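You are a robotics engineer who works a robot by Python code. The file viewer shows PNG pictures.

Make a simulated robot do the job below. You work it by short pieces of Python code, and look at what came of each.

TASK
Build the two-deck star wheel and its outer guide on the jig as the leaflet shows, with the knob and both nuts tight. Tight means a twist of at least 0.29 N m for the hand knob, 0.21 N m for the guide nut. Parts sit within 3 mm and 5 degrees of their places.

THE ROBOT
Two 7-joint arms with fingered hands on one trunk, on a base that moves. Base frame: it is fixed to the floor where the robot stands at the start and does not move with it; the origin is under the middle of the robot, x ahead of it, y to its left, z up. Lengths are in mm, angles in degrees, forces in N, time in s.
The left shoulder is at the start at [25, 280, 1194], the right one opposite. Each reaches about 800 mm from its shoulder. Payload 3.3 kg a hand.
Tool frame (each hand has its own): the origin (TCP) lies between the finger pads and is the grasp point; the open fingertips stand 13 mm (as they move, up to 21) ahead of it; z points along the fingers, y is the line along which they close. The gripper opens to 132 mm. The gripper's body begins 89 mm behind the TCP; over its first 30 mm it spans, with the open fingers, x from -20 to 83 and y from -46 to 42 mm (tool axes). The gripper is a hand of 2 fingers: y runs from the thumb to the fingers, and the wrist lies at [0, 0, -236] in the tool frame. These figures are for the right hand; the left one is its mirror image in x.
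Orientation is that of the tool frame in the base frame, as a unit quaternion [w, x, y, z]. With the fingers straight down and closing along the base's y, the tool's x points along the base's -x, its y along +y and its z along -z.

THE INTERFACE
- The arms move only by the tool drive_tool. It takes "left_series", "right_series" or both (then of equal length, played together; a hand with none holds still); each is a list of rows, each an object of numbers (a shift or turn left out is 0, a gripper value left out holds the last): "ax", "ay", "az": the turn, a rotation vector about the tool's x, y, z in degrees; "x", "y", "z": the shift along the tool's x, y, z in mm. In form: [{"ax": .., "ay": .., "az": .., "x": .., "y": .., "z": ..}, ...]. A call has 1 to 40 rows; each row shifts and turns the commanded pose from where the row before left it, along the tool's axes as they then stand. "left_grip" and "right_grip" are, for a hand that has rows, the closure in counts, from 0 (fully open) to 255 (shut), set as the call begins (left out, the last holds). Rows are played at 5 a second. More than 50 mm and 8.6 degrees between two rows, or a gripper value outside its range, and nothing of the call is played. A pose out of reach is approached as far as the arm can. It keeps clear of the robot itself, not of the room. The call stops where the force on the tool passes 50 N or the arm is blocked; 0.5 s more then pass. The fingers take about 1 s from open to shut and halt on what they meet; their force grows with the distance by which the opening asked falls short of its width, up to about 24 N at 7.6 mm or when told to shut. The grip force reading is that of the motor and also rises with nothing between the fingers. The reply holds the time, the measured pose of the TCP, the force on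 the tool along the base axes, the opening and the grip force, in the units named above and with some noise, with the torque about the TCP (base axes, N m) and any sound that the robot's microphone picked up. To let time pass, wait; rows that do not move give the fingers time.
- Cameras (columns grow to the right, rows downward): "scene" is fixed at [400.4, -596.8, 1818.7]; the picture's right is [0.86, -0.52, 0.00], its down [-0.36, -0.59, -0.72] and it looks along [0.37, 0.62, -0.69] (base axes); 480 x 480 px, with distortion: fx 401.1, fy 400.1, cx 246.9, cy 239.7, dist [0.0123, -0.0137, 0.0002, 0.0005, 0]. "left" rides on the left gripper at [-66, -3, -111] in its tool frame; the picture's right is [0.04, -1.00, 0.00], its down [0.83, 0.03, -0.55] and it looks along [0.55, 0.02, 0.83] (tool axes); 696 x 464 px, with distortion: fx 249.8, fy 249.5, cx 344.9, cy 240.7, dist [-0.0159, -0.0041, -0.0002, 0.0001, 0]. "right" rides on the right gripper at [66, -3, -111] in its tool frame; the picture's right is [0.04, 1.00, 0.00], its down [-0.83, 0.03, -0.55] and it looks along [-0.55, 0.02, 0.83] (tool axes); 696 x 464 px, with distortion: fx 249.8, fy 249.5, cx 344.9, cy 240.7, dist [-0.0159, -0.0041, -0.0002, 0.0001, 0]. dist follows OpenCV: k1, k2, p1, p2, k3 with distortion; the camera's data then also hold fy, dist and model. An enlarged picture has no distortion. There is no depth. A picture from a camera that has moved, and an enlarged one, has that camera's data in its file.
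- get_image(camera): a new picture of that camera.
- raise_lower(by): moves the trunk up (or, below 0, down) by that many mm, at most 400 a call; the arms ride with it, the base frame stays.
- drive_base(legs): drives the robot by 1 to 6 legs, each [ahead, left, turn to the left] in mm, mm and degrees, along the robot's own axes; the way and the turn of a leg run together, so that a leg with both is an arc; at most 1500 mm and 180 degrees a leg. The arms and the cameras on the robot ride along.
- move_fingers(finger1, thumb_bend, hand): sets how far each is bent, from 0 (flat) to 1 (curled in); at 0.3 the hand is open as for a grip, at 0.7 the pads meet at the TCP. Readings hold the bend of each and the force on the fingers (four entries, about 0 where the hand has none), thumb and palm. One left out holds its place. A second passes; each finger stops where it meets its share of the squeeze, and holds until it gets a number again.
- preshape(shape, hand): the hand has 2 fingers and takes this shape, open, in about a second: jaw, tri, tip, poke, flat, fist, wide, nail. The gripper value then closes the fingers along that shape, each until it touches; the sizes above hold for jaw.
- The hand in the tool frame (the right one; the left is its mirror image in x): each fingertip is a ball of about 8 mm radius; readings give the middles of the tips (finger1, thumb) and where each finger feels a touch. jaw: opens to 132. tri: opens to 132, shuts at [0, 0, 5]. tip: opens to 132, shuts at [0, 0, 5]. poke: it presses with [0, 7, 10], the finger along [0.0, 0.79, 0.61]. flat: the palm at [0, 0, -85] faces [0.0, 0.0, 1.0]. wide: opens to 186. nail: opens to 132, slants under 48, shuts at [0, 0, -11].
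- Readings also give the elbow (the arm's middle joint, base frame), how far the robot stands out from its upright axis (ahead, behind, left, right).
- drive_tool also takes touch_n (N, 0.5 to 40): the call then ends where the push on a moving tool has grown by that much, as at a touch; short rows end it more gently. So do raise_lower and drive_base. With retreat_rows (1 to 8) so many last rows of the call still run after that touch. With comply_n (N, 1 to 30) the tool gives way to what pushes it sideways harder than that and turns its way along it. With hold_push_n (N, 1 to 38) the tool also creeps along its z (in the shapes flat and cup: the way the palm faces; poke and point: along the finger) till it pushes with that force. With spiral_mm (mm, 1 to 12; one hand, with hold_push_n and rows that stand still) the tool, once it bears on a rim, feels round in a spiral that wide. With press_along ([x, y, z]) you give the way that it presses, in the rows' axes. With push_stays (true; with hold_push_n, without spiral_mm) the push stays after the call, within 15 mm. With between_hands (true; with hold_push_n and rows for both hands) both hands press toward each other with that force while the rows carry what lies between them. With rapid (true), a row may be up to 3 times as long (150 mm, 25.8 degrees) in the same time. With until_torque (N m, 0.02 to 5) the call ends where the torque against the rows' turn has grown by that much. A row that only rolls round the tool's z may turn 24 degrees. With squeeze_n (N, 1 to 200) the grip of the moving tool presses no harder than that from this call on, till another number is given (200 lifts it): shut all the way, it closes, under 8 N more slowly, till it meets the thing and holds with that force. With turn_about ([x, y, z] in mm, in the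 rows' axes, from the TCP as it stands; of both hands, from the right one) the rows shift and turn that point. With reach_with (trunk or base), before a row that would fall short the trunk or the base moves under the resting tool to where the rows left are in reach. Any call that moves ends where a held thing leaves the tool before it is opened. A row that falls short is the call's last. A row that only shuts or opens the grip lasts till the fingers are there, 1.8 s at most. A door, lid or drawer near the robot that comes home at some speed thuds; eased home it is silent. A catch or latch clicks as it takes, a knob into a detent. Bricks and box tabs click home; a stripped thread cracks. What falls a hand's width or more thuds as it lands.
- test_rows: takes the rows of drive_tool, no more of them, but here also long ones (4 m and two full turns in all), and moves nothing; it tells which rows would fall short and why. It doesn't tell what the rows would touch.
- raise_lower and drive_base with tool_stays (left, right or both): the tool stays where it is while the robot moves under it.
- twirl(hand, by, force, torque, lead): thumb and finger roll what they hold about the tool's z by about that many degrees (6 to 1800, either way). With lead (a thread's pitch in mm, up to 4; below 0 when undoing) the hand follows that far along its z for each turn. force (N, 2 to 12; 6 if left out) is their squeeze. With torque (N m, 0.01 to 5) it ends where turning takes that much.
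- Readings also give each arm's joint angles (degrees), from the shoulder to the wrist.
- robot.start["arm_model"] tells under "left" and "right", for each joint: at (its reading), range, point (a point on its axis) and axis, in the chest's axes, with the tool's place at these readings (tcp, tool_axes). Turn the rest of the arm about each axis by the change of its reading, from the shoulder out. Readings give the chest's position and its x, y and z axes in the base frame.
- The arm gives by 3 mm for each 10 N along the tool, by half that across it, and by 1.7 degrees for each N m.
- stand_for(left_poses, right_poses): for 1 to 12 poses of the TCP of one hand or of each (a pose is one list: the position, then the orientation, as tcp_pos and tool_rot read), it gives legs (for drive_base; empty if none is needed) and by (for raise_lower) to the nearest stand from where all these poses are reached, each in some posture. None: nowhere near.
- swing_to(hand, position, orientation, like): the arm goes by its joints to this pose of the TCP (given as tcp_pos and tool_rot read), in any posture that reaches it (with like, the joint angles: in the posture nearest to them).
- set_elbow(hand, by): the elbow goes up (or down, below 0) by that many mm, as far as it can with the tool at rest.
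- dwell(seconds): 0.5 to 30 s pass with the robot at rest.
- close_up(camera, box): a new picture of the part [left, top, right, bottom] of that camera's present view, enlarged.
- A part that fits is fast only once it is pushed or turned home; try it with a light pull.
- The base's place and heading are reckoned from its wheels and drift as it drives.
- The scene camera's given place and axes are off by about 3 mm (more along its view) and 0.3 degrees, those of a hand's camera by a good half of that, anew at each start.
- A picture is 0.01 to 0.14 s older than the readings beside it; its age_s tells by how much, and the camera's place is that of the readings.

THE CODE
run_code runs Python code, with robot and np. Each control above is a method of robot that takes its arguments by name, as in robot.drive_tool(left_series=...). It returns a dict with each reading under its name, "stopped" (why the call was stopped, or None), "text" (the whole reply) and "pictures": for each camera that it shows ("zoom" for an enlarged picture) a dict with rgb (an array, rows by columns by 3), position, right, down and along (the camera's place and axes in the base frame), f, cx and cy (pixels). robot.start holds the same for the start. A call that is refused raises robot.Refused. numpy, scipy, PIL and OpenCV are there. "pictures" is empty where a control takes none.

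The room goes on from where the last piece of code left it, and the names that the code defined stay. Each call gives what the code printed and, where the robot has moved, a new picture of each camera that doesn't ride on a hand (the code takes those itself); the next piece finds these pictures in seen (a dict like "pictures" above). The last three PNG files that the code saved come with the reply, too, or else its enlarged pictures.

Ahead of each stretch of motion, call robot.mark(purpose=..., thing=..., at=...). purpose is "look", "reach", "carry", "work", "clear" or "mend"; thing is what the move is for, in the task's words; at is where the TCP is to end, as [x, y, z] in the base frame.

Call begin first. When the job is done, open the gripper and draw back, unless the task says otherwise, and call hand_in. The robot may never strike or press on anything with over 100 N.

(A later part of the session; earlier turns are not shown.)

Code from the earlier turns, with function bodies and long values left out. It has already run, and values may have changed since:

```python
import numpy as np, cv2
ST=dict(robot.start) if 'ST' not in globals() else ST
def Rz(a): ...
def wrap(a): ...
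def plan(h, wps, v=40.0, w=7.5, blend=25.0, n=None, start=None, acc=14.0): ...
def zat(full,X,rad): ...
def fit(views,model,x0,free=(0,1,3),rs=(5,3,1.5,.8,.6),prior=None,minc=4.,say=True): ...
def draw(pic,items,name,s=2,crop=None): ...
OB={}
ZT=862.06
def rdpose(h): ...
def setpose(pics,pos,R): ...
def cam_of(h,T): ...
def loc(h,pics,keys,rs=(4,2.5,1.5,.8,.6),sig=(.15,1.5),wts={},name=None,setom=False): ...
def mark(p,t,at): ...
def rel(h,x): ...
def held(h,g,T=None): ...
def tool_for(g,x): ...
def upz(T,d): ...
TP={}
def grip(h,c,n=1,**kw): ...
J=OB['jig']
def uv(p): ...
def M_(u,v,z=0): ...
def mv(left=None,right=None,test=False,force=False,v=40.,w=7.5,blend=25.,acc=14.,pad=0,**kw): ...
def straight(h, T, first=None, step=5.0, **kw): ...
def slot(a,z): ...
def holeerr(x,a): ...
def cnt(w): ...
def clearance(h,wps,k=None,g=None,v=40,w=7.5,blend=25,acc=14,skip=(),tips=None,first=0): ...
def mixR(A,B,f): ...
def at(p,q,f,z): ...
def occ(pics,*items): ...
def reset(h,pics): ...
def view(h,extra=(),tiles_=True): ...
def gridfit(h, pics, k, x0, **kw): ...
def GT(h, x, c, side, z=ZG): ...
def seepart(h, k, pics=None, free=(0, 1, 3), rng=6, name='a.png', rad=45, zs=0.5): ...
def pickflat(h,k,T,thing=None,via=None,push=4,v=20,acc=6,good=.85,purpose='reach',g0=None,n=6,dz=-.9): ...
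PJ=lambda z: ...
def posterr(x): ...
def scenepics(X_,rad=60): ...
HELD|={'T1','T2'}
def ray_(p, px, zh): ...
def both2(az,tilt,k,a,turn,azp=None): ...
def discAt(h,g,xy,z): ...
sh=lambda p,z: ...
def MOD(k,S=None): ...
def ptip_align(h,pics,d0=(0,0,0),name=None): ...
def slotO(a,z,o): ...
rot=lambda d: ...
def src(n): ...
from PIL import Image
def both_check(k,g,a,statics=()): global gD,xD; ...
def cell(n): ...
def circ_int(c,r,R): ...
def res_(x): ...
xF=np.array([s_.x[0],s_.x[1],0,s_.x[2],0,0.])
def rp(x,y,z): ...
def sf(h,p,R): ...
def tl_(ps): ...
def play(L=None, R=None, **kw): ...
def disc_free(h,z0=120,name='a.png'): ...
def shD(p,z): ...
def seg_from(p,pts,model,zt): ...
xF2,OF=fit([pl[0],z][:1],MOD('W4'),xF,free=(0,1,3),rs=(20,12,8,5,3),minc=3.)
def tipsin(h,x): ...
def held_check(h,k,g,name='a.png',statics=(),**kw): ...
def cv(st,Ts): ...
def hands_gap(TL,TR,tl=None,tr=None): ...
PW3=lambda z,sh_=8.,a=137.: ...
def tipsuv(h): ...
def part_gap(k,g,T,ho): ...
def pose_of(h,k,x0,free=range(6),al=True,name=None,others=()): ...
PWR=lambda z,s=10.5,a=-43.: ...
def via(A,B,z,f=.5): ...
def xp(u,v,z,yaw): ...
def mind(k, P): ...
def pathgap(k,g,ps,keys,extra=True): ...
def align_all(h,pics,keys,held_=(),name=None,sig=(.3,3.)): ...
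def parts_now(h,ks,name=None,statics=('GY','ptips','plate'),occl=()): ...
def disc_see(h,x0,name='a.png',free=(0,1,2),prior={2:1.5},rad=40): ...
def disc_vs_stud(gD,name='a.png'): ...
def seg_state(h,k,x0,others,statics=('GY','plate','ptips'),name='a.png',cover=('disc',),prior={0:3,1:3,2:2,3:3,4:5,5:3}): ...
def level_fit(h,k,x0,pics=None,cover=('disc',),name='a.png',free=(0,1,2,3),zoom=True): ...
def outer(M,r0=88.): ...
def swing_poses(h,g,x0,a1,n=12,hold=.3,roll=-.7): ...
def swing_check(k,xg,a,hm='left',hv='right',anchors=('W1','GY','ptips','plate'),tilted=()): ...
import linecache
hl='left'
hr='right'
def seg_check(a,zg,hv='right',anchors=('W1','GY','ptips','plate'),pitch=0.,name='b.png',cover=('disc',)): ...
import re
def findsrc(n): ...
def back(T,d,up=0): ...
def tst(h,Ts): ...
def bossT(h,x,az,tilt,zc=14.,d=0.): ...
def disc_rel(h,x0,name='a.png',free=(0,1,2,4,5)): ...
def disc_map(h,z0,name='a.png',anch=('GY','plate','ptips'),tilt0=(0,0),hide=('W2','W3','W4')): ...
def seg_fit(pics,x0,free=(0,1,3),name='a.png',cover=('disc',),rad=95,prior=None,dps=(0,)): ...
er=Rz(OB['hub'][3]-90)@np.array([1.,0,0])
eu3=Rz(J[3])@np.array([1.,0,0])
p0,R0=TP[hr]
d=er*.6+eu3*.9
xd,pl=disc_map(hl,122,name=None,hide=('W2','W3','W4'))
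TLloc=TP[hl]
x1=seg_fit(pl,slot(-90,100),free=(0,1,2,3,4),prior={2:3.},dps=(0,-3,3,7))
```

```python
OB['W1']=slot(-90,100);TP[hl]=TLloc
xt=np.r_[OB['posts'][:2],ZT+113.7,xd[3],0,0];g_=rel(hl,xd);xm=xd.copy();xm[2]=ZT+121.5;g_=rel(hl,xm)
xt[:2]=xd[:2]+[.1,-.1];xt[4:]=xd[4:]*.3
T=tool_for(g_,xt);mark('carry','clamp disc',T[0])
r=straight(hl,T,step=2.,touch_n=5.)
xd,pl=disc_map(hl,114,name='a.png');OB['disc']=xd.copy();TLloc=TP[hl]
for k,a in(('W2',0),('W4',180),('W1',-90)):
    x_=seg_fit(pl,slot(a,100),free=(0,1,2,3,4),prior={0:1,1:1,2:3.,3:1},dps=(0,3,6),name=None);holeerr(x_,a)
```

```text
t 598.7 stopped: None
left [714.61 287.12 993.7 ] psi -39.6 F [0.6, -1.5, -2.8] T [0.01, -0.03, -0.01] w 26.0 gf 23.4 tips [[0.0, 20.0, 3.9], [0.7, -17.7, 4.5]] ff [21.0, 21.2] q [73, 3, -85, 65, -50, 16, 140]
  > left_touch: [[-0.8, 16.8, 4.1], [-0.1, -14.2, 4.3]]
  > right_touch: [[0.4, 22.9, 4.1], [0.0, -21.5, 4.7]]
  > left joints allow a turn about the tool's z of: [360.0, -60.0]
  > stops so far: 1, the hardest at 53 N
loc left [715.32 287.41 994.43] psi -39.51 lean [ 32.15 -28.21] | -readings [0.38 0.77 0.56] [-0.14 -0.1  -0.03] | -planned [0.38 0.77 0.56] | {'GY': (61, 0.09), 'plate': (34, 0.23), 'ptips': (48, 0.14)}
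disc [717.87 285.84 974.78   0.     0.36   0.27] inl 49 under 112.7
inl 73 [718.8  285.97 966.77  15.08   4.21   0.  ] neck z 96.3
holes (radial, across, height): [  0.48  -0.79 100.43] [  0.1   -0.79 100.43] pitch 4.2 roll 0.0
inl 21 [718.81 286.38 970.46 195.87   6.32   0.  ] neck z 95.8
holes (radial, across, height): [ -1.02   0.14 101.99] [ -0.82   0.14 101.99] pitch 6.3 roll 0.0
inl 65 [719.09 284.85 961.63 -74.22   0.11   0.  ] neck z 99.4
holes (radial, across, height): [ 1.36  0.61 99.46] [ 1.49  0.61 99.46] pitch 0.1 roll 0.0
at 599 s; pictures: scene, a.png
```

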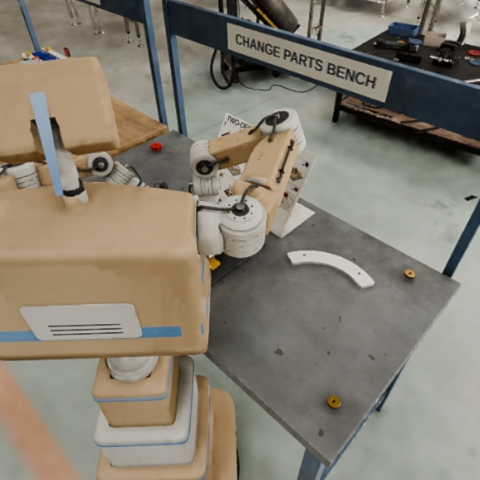

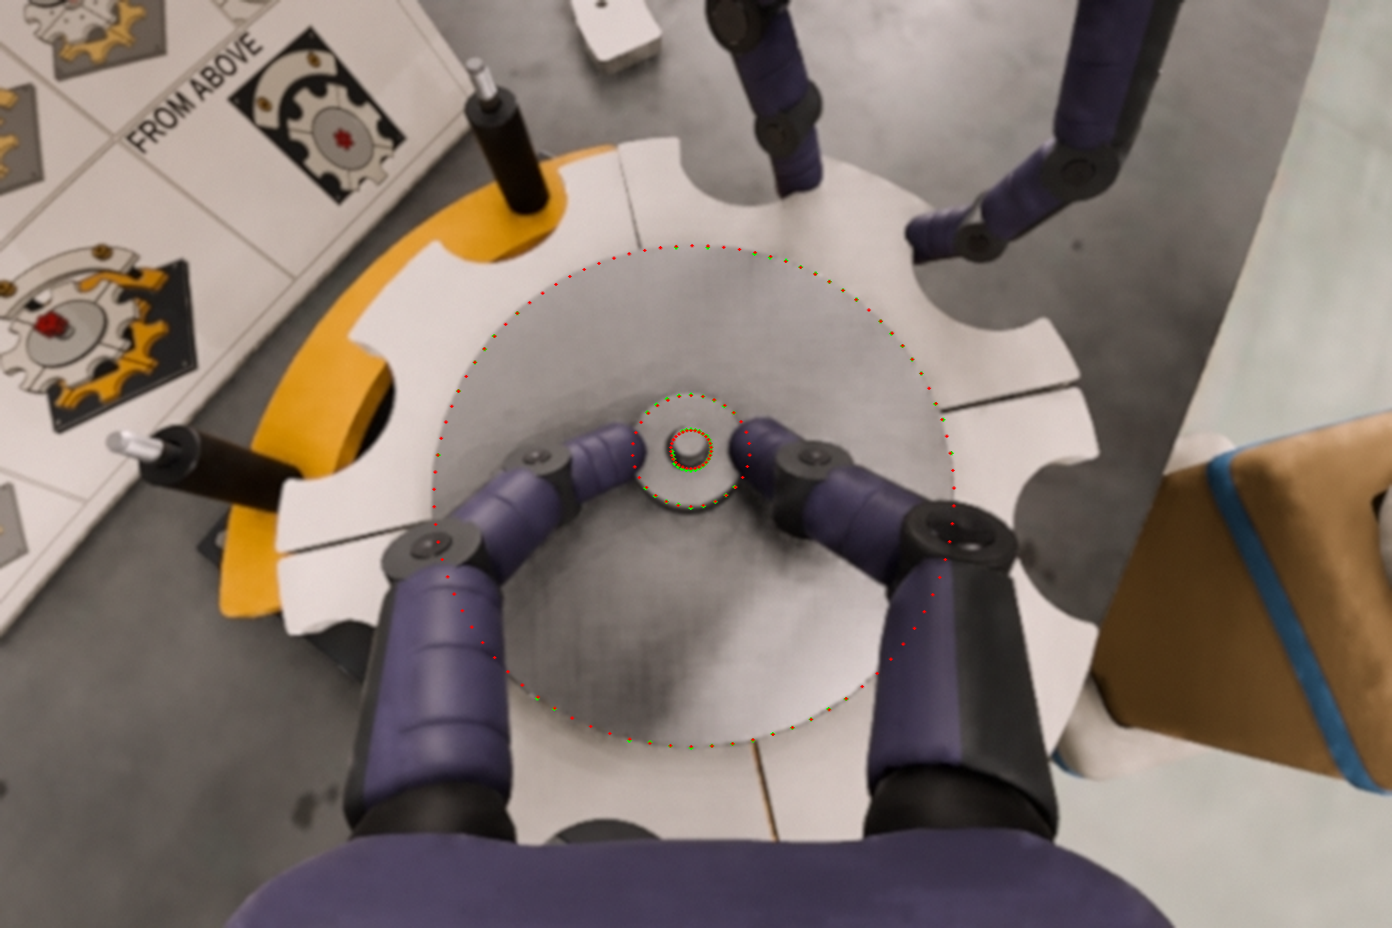

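```python
mark('clear','white segment',TP[hr][0]+[0,0,45])
r=grip(hr,cnt(60),n=2);HELD.discard('W1');TP[hr]=rdpose(hr)
GP=GT(hr,OB['GW'],'W',-1);U=upz(TP[hr],42)
mark('reach','white guide',GP[0])
r=mv(right=[U,(at(U[0],GP[0],.45,150),mixR(U[1],GP[1],.5)),upz(GP,55)],v=42,acc=12,blend=35)
pr=seepart(hr,'GW',rad=130,name='a.png')
pl=view(hl);Image.fromarray(pl[0]['rgb']).resize((1044,696),Image.BICUBIC).save('b.png')
```

```text
t 600.0 stopped: None
right [751.88 172.81 972.3 ] psi -73.9 F [-1.0, -0.7, 0.1] T [0.01, -0.03, 0.0] w 60.0 gf 0.1 tips [[-0.2, 38.2, 5.2], [-0.1, -37.9, 4.6]] ff [0.0, 0.0] q [101, 26, -113, 122, -70, -1, 49]
  > left_mean force: [-0.18, -0.93, -2.97]
  > left_touch: [[0.6, 17.3, 3.8], [-0.3, -13.3, 3.8]]
  > right_mean force: [0.02, -0.01, -0.09]
  > right joints allow a turn about the tool's z of: [120.0, -220.0]
  > stops so far: 1, the hardest at 53 N
14 rows t 603.3 stopped: None
right [1102.06   17.76  930.  ] psi -57.1 F [-1.2, 0.2, -0.7] T [-0.01, 0.04, 0.02] w 60.0 gf 0.0 tips [[-0.2, 38.2, 5.2], [-0.1, -37.9, 4.6]] ff [0.0, 0.0] q [98, 68, -124, 72, -64, 11, -56]
  > left_touch: [[-0.3, 16.7, 3.4], [0.2, -13.7, 4.1]]
  > right joints allow a turn about the tool's z of: [240.0, -120.0]
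  > stops so far: 1, the hardest at 53 N
GW [954.16 -76.5  861.32  32.95   0.     0.  ] inl 160/204 moved [ 1.11 -0.32 -0.74 -0.    0.    0.  ]
at 603 s; pictures: scene, a.png, b.png
```

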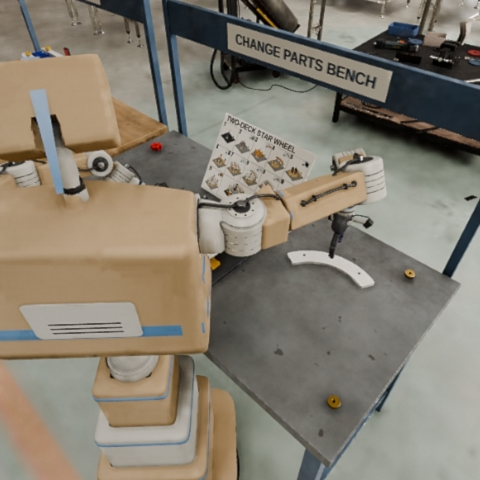

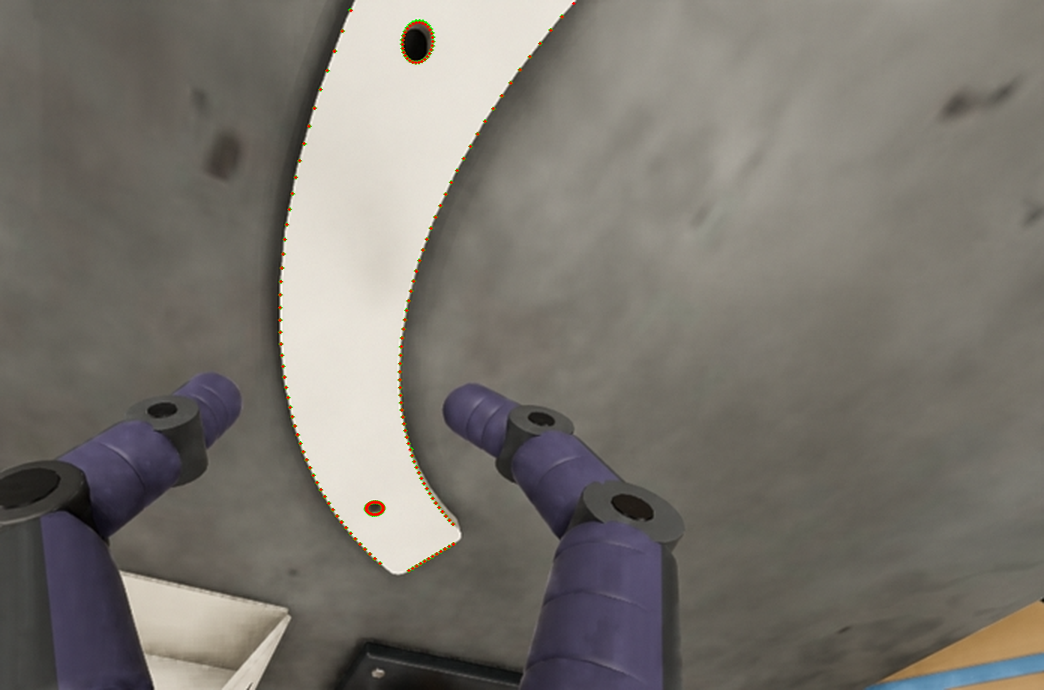

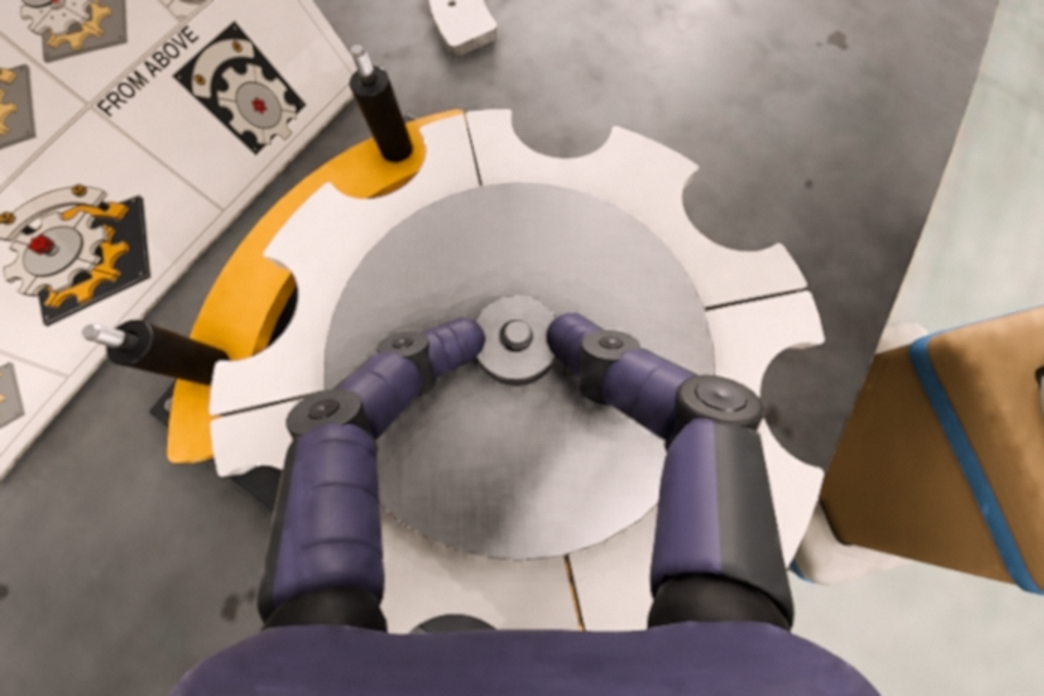

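```python
h=hr
xg,gG,pr=pickflat(hr,'GW',GT(hr,OB['GW'],'W',-1),thing='white guide',via=[upz(GT(hr,OB['GW'],'W',-1),22)])
print(ST['right_finger forces']);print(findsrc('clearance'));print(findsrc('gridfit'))
```

```text
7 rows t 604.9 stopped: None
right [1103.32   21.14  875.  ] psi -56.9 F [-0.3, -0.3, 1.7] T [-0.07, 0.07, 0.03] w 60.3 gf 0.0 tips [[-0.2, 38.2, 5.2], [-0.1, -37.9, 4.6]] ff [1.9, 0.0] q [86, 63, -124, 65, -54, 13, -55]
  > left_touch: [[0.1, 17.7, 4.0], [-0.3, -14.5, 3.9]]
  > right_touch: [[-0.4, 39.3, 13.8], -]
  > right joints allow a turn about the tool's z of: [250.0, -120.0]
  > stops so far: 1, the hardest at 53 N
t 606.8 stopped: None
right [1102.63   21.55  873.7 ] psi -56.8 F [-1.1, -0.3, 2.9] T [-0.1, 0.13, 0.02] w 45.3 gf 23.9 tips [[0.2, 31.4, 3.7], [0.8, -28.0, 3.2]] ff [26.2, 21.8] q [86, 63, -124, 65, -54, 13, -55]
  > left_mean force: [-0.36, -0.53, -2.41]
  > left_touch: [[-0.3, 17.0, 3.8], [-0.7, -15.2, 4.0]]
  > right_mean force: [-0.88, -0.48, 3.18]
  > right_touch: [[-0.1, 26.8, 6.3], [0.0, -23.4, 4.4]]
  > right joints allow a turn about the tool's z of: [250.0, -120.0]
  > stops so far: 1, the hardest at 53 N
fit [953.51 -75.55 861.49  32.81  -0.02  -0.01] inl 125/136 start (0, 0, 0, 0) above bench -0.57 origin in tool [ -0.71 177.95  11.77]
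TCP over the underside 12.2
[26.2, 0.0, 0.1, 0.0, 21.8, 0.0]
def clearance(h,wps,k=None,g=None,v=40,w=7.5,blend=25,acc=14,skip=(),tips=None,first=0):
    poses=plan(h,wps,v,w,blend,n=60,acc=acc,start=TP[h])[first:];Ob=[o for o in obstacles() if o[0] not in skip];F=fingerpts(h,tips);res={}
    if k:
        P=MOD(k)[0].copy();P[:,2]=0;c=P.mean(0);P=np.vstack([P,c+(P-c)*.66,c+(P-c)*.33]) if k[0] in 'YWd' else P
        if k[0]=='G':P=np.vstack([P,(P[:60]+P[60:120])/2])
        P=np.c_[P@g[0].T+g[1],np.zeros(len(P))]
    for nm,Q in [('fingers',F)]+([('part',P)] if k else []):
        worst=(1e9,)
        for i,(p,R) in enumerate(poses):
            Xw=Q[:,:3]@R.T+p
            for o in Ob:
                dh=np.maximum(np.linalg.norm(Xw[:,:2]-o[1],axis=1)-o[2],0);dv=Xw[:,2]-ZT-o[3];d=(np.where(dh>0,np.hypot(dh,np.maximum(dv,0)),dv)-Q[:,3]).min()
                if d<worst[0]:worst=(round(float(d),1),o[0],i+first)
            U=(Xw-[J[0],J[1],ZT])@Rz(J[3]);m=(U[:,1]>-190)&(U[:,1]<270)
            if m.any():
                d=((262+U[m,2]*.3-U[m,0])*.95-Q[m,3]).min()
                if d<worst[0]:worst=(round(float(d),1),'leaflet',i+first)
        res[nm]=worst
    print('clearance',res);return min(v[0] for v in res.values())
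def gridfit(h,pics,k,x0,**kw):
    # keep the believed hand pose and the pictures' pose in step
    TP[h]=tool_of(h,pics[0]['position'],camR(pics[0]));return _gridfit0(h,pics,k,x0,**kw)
at 607 s; pictures: scene, a.png
```

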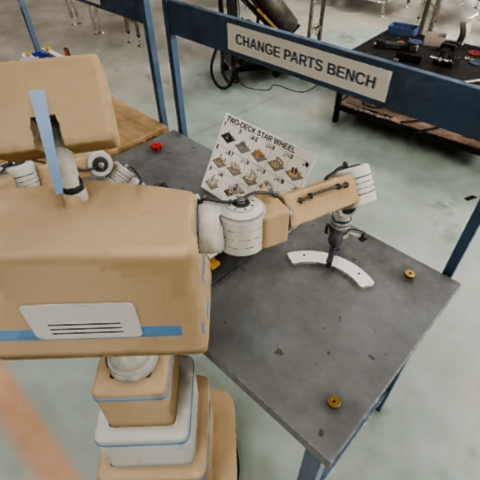

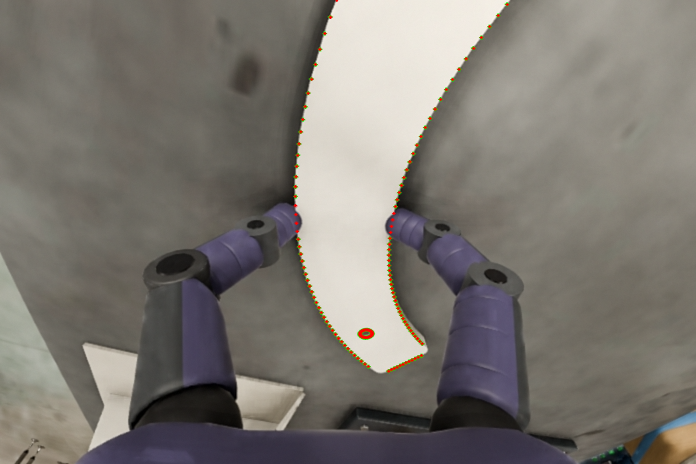

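```python
tg=tool_for(gG,PJ(126));v1=M_(195,-335,150)
WP=[upz(TP[hr],55),(v1,mixR(TP[hr][1],tg[1],.6)),(at(v1,tg[0],.9,153),tg[1]),tg]
cl=clearance(hr,WP,'GW',gG,v=36,acc=7,first=8)
PP=plan(hr,WP,36,7.5,25,acc=7,start=TP[hr]);print(len(PP),min(hands_gap(TP[hl],T_) for T_ in PP),min(part_gap('GW',gG,T_,hl) for T_ in PP))
Pm=MOD('GW')[0].copy();Pm[:,2]=0
for T_ in PP[::2]:
    W_=(Pm@gG[0].T+gG[1])@T_[1].T+T_[0];U=(W_-[J[0],J[1],ZT])@Rz(J[3]);print(int(U[:,2].min()),int(np.hypot(U[:,0],U[:,1]).min()),int(np.hypot(U[:,0]-157.7,U[:,1]+91).min()),end=' | ')
mv(right=WP,v=36,acc=7,test=True)
```

```text
clearance {'fingers': (19.1, 'W2', 59), 'part': (9.0, 'post', 59)}
20 80.71379216784683 71.51551911434213
2 322 158 | 30 322 158 | 73 303 144 | 117 261 120 | 138 212 76 | 138 162 6 | 139 121 13 | 140 118 1 | 137 136 15 | 127 150 1 | 20 rows; every row is in reach
at 607 s; pictures: scene
```

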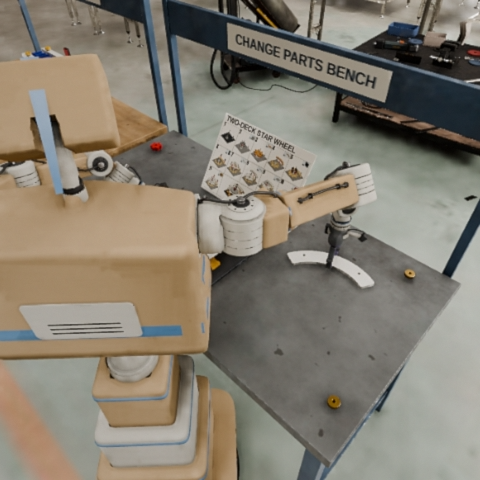

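```python
mark('carry','white guide',tool_for(gG,PJ(100))[0])
r=mv(right=WP,v=36,acc=7)
def gw_check(g,name='a.png'):
    pics=view(hr);reset(hr,pics);x,g,Oy=gridfit(hr,pics,'GW',held(hr,g),dy=(0,-2,2),pit=(0,-1.5,1.5,-3,3),good=.8)
    occ(pics,('GW',x),('disc',OB['disc']),*[(k,OB[k]) for k in('W1','W2','W3','W4')]);loc(hr,pics,['GY','plate'],rs=(4,3,2,1.2,.8,.6),sig=(.3,3.));x=held(hr,g);posterr(x)
    draw(pics[0],[(MOD('GW'),x),(MOD('GY'),OB['GY']),(MOD('plate'),OB['plate'])],'b.png',s=2)
    pl=view(hl);reset(hl,pl);occ(pl,('GW',x),('disc',OB['disc']),*[(k,OB[k]) for k in('W1','W2','W3','W4')]);setpose(pl,*cam_of(hl,TLloc));occ(pl)
    xl,Ol=fit(pl,MOD('GW'),x,free=(0,1,2,3,5),rs=(3,2,1.2,.8,.5),minc=2.5,prior={2:1.,5:1.});print('left cam',end=' ');posterr(xl);draw(pl[0],[(MOD('GW'),xl,Ol[0]),(MOD('ptips'),OB['ptips']),(MOD('disc'),OB['disc'])],name,s=2)
    return x,g,pics,xl,pl
xg,gG,pr,xgl,pl=gw_check(gG)
```

```text
20 rows t 609.9 stopped: stopped in row 14 (right hand): the held thing left the tool; the commanded pose is now the measured one
right [ 951.41  145.29 1014.6 ] psi -70.4 F [-0.1, -0.1, -0.2] T [0.05, 0.02, 0.02] w 6.4 gf 0.0 tips [[-0.3, 11.3, 5.4], [-0.5, -12.1, 5.3]] ff [0.0, 0.0] q [110, 52, -119, 102, -75, 9, -1]
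  > left_touch: [[2.5, 15.6, 12.9], [3.4, -16.2, 12.2]]
  > right joints allow a turn about the tool's z of: [170.0, -170.0]
  > stops so far: 1, the hardest at 53 N
  > stopped in row 14 (right hand): the held thing left the tool; the commanded pose is now the measured one
fit [784.53  87.53 999.28  18.88  -1.13   2.78] inl 29/40 start (-2, 0, 0, -3) above bench 137.22 origin in tool [ -1.91 175.79  15.29]
loc right [ 951.35  146.06 1011.49] psi -70.29 lean [-0.42 -0.25] | -readings [ 0.62  1.2  -3.03] [0.31 0.59 0.1 ] | -planned [ 0.62  1.2  -3.03] | {'GY': (40, 0.07), 'plate': (105, 0.14)}
holes (u,v,height): left [   6.26 -198.64  142.63] right [  17.85 -197.97  132.24]
fit [ -283.6  -1758.95   997.67    18.98    -0.66     3.27] n 2/204 inl 2 med 0.000
left cam holes (u,v,height): left [-1513.63 -1697.03   142.63] right [-1502.04 -1696.36   132.24]
at 610 s; pictures: scene, b.png, a.png
```

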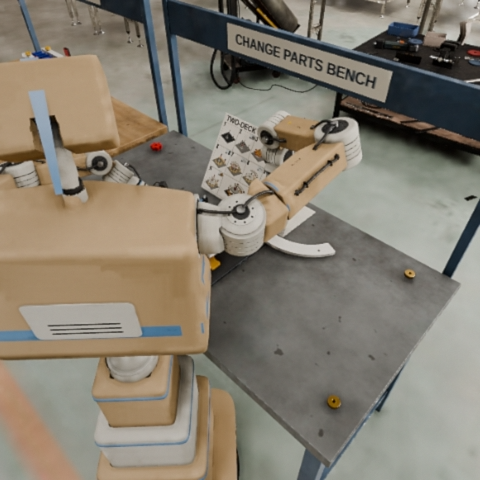

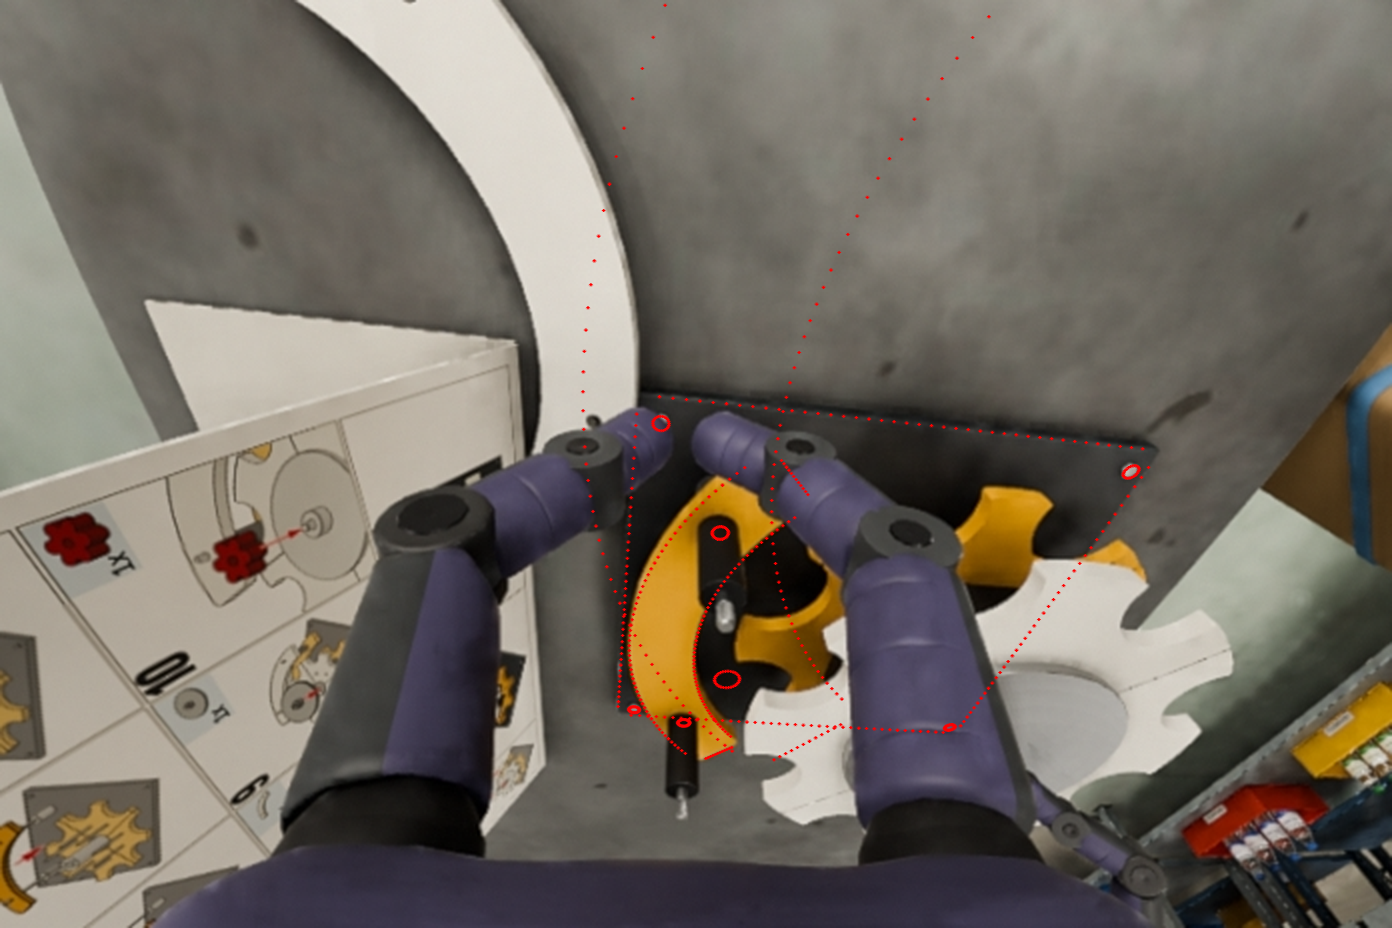

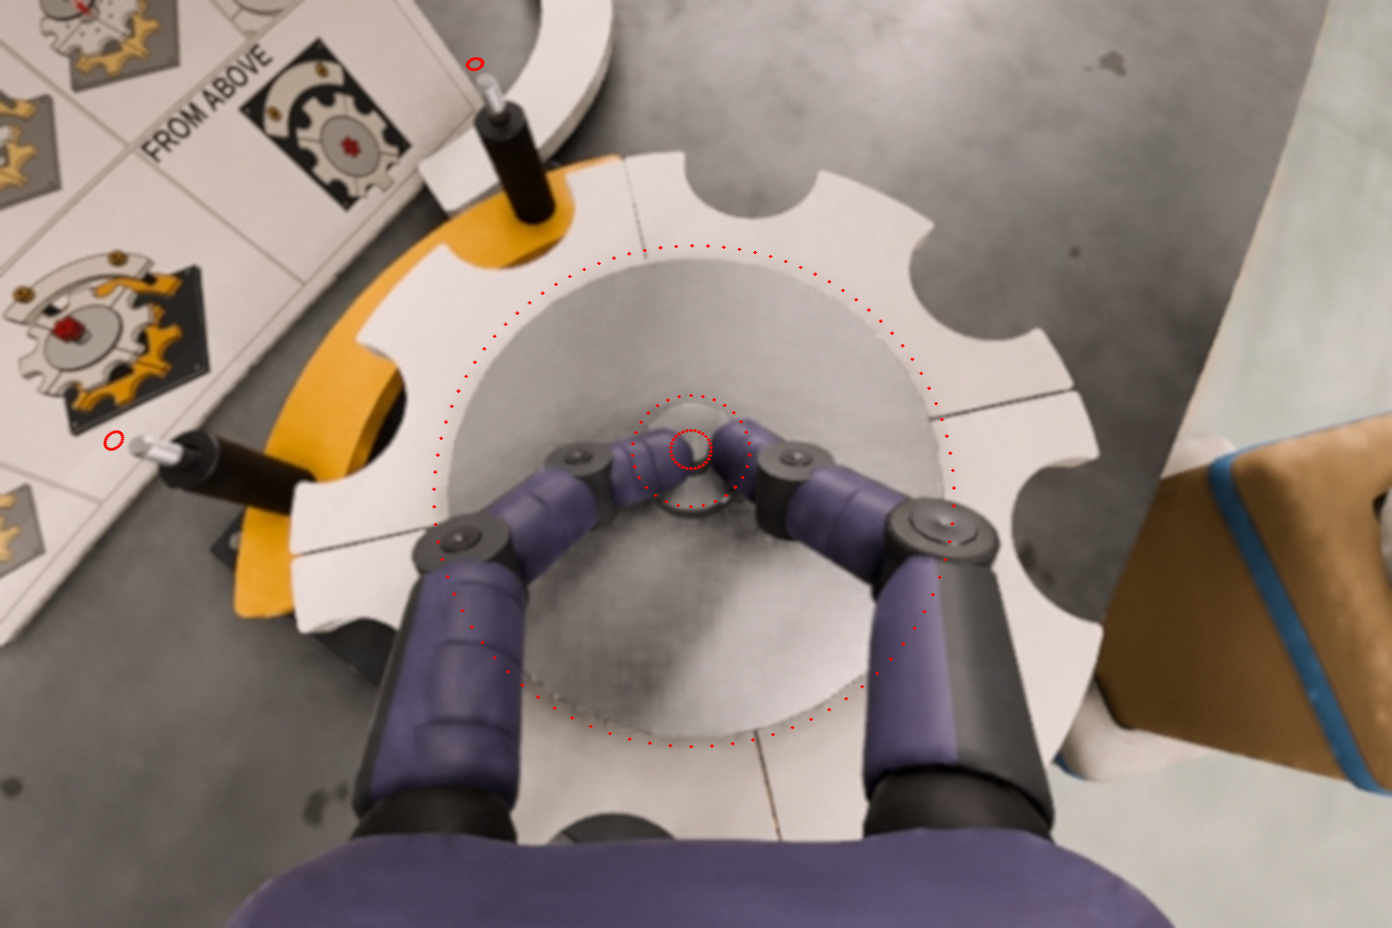

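```python
HELD.discard('GW');HELD.discard('disc')
print(r['text'][:3500])
print(rdpose(hl)[0],TLloc[0])
pl=view(hl);pr=view(hr)
sp=scenepics([M_(230,-200,10)],230);Image.fromarray(sp[0]['rgb']).resize((960,960),Image.BICUBIC).save('a.png')
```

```text
t: 609.9
left_tcp_pos: [719.4, 292.2, 997.8]
left_tool_rot: [0.385, 0.304, 0.86, -0.142]
left_force: [-0.5, -1.0, -1.6]
left_torque: [0.03, 0.0, 0.01]
left_gripper_width: 22.5
left_grip_force: 24.4
left_shape: jaw
left_bend: [0.67, 0.65]
left_finger forces: [17.1, 0.1, 0.0, 0.1, 16.9, 0.1]
left_fingertips: [[0.0, 15.1, 3.3], [-0.2, -14.3, 2.3]]
left_touch: [[2.5, 15.6, 12.9], [3.4, -16.2, 12.2]]
left_joint angles: [73.3, 3.1, -85.0, 65.6, -50.3, 15.7, 139.4]
left_elbow: [339.5, 391.4, 1230.9]
right_tcp_pos: [957.7, 155.7, 1014.6]
right_tool_rot: [0.003, 0.823, -0.569, 0.005]
right_force: [-0.1, -0.1, -0.2]
right_torque: [0.05, 0.02, 0.02]
right_gripper_width: 6.4
right_grip_force: 0.0
right_shape: jaw
right_bend: [0.68, 0.68]
right_finger forces: [0.0, 0.0, 0.1, 0.0, 0.0, 0.0]
right_fingertips: [[-0.3, 11.3, 5.4], [-0.5, -12.1, 5.3]]
right_joint angles: [110.3, 52.0, -119.0, 101.5, -75.2, 9.1, -0.9]
right_elbow: [972.4, -41.8, 1368.3]
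right joints allow a turn about the tool's z of: [170.0, -170.0]
trunk travel left (down, up): [-596.0, 165.0]
robot x, y, heading: [434.8, 2.5, 62.3]
stands out: [480.0, 288.0, 335.0, 572.0]
chest position: [442.0, 4.2, 1313.8]
chest axes: [[0.4669, 0.8843, -0.0089], [-0.8843, 0.4669, 0.0025], [0.0064, 0.0067, 1.0]]
stops so far: 1, the hardest at 53 N
stopped in row 14 (right hand): the held thing left the tool; the commanded pose is now the measured one
[715.69 286.2  997.8 ] [715.32 287.41 994.43]
at 610 s; pictures: a.png
```

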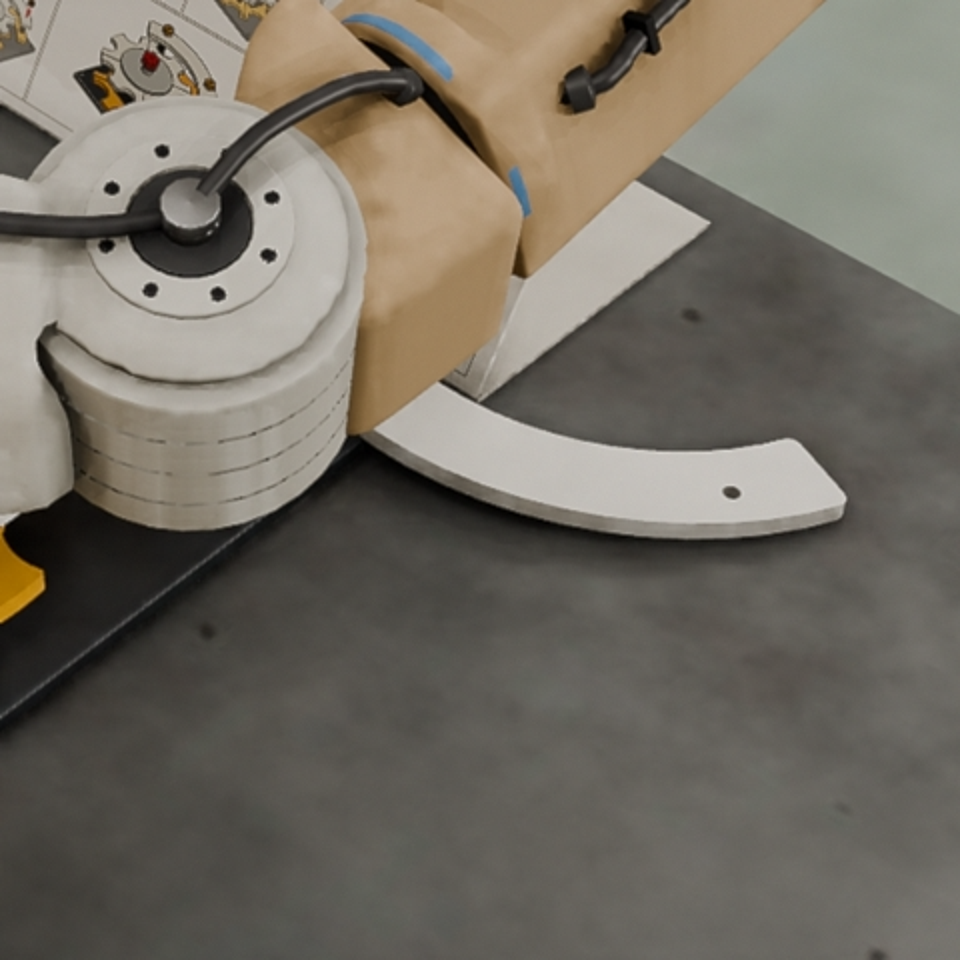

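```python
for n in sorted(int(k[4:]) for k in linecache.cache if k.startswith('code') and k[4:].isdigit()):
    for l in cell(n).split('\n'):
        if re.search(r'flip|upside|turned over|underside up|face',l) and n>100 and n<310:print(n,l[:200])
reset(hr,pr);occ(pr,('disc',OB['disc']),*[(k,OB[k]) for k in('W1','W2','W3','W4')]);loc(hr,pr,['GY','plate','ptips'],rs=(4,3,2,1.2,.8,.6),sig=(.3,3.))
pA=ray_(pr[0],(296.5,211),10);pB=ray_(pr[0],(205,-1),10);print(uv(pA),uv(pB),np.linalg.norm(pA-pB))
zs=[zat(pr[0],pA,14)['rgb'],scenepics([pB],22)[0]['rgb']]
Image.fromarray(np.hstack([np.array(Image.fromarray(zs[0]).resize((696,464))),np.array(Image.fromarray(zs[1]).resize((464,464)))])).save('a.png')
Image.fromarray(pr[0]['rgb']).resize((1392,928),Image.BICUBIC).save('b.png')
```

```text
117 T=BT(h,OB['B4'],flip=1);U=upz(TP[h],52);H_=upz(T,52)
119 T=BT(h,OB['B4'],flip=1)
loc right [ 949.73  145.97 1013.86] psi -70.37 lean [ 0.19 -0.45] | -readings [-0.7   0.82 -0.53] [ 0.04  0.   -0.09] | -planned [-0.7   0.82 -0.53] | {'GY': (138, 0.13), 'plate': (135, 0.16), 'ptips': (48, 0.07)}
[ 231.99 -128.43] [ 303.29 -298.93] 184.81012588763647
at 610 s; pictures: a.png, b.png
```

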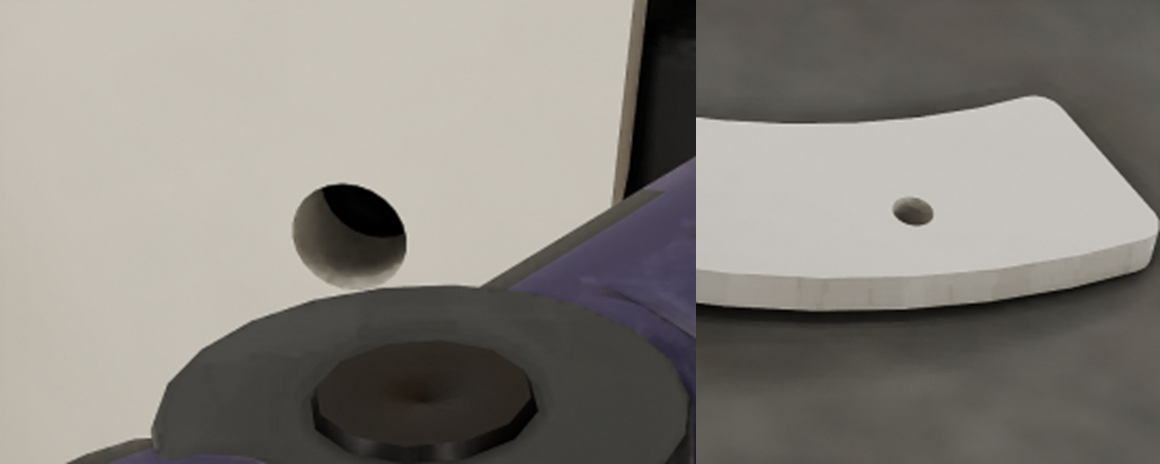

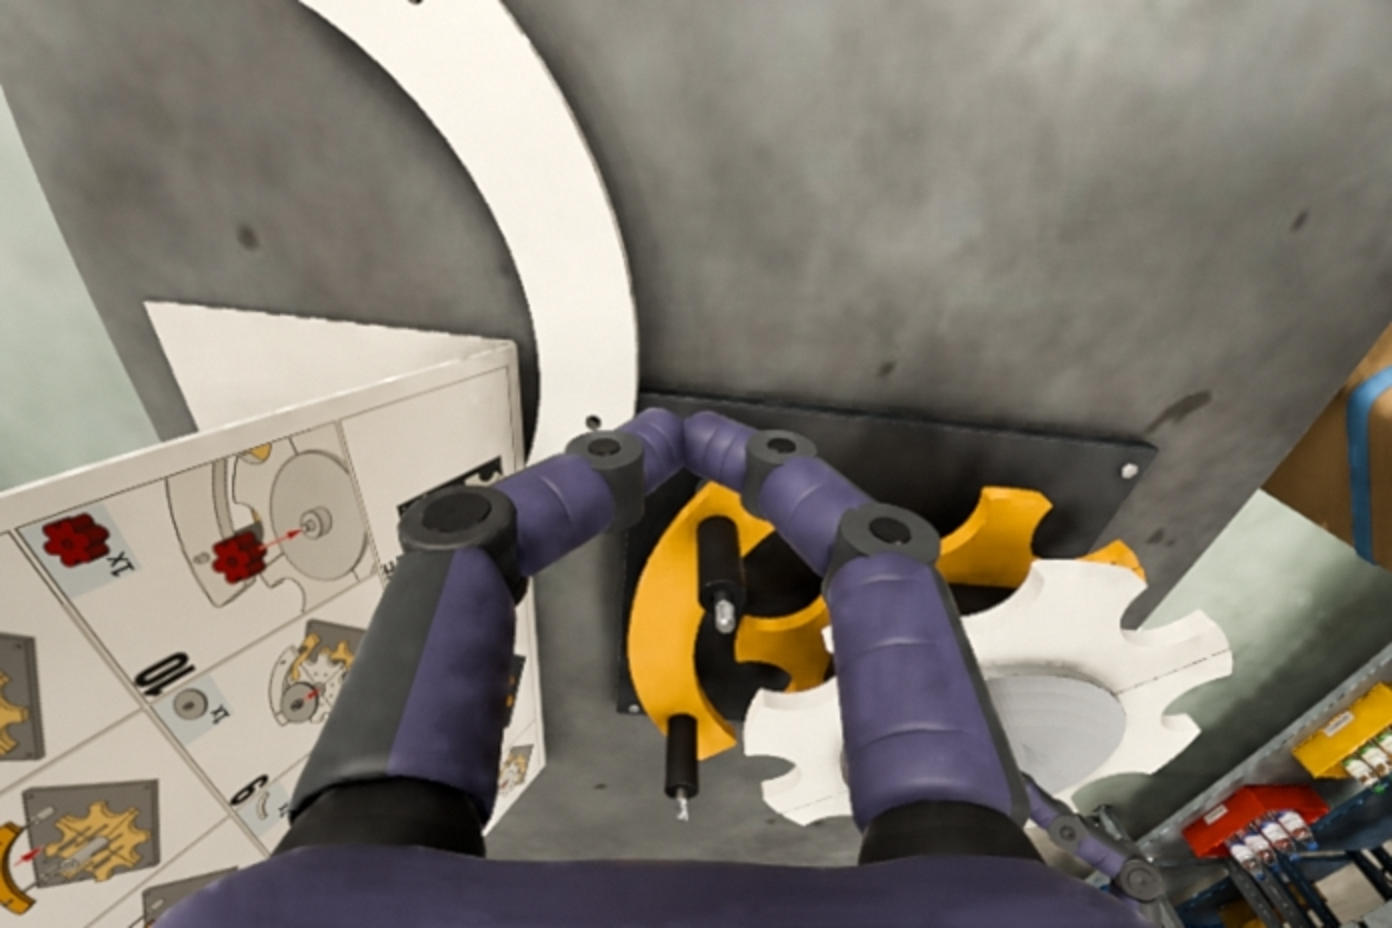

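```python
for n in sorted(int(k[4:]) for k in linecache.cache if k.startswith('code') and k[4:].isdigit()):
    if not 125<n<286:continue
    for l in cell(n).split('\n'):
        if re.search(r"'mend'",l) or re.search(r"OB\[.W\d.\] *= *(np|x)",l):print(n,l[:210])
Image.fromarray(seen['scene']['rgb']).save('a.png')
```

```text
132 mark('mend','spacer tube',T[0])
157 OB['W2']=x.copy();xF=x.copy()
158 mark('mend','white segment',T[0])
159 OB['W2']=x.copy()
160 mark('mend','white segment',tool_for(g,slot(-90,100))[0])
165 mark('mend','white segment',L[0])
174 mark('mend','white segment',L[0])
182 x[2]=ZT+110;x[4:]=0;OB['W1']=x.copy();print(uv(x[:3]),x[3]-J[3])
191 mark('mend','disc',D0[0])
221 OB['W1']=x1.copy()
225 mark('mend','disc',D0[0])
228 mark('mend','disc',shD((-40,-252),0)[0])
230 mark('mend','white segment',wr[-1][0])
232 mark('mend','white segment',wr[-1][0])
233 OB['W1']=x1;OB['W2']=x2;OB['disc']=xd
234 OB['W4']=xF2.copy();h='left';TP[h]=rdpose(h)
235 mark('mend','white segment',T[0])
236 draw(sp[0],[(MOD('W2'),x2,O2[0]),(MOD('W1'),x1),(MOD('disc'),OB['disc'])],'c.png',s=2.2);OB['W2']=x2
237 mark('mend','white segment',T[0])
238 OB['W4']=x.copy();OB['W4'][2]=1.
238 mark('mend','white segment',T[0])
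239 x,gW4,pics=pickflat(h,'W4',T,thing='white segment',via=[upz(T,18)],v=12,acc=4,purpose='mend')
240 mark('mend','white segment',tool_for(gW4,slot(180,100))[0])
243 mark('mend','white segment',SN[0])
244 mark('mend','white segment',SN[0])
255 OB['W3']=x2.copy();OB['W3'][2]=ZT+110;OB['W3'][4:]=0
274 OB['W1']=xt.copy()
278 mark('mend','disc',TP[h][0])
at 610 s; pictures: a.png
```

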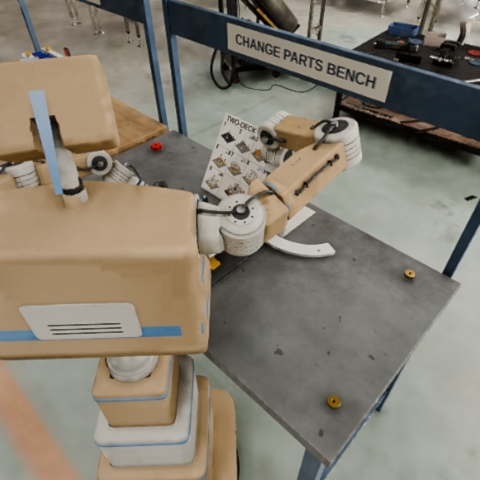

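```python
def pp_(n,x):print(n,'uv',uv(x[:3]).round(0),'z %.0f'%(x[2]-ZT),'yaw(table) %.0f'%wrap(x[3]-J[3]),np.round(x[4:],0))
pp_('xF',xF);pp_('xF2',xF2)
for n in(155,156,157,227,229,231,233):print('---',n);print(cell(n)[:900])
Image.fromarray(seen['scene']['rgb']).save('a.png')
```

```text
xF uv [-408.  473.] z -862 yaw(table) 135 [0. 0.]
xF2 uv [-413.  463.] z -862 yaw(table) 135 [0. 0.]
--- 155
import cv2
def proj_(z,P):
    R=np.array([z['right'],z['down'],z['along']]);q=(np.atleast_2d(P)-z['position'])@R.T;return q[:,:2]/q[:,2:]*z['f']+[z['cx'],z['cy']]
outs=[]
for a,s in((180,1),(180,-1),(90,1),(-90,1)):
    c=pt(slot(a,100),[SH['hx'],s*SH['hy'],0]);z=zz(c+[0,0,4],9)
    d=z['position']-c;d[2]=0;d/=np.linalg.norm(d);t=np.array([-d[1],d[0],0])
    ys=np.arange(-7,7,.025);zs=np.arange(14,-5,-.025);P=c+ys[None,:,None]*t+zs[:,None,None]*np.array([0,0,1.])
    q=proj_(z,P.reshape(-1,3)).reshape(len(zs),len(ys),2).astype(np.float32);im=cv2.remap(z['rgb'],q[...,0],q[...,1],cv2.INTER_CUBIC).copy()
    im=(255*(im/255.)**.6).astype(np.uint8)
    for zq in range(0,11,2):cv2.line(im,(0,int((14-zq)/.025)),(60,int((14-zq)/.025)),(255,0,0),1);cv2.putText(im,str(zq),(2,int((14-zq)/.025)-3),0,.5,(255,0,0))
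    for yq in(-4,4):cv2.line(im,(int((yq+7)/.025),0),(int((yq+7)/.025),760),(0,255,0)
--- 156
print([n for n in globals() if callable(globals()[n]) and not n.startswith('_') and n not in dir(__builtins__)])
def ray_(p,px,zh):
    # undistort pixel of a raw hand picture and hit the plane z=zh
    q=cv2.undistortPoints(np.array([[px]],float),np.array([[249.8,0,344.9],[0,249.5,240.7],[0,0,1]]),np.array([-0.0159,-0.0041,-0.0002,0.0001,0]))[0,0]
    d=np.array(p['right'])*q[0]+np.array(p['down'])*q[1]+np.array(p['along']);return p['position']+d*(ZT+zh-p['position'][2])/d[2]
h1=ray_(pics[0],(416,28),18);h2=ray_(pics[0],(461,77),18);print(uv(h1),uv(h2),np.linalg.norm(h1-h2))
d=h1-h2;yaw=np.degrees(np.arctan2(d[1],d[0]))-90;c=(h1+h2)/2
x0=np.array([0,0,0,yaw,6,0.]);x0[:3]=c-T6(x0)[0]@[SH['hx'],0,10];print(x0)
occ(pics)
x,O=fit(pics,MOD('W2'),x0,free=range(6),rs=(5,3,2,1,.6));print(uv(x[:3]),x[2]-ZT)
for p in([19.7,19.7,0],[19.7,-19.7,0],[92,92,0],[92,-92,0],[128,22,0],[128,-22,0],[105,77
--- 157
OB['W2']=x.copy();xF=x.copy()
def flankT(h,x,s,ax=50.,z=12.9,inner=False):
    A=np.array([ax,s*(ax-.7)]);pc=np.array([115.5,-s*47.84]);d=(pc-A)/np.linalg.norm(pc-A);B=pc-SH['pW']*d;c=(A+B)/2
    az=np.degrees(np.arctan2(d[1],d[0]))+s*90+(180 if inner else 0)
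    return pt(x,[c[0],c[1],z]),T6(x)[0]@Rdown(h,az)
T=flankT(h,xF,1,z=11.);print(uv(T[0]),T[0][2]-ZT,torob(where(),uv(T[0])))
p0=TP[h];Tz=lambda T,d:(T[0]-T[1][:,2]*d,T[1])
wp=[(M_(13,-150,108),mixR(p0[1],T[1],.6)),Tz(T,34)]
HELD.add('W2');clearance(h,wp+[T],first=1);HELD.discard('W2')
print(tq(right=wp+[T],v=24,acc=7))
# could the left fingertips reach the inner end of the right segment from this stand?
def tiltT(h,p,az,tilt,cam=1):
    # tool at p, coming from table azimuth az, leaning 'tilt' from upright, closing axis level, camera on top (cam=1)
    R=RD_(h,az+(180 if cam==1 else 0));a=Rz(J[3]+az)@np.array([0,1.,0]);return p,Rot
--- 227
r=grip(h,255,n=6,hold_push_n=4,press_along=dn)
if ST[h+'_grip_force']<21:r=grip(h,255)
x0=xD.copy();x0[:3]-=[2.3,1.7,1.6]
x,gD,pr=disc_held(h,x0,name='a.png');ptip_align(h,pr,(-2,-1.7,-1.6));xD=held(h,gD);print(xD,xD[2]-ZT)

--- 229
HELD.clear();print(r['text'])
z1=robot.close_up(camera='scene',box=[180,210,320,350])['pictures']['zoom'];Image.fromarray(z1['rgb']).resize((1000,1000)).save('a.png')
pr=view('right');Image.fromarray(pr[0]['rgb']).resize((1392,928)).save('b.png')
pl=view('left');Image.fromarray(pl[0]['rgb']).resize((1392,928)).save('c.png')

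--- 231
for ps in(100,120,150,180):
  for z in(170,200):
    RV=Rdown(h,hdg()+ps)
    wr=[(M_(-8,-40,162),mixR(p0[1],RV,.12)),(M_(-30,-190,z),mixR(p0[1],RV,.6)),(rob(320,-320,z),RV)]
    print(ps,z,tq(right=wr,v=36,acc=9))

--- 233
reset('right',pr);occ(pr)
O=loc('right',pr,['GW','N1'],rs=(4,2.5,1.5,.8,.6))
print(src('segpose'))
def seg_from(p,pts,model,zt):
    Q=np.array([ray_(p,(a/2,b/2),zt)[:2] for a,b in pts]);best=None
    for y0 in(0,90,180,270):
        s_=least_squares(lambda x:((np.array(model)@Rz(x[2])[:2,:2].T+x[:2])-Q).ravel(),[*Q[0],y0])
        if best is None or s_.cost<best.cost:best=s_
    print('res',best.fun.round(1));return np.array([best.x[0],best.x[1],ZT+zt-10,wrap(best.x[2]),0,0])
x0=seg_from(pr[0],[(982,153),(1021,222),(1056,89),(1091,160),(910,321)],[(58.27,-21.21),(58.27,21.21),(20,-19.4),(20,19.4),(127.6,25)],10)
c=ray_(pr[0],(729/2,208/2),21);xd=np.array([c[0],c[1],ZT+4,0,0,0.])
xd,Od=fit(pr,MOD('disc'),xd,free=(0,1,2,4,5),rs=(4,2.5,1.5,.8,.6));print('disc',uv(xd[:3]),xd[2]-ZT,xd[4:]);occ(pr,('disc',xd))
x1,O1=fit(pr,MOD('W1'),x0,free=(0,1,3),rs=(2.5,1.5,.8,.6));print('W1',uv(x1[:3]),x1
at 610 s; pictures: a.png
```

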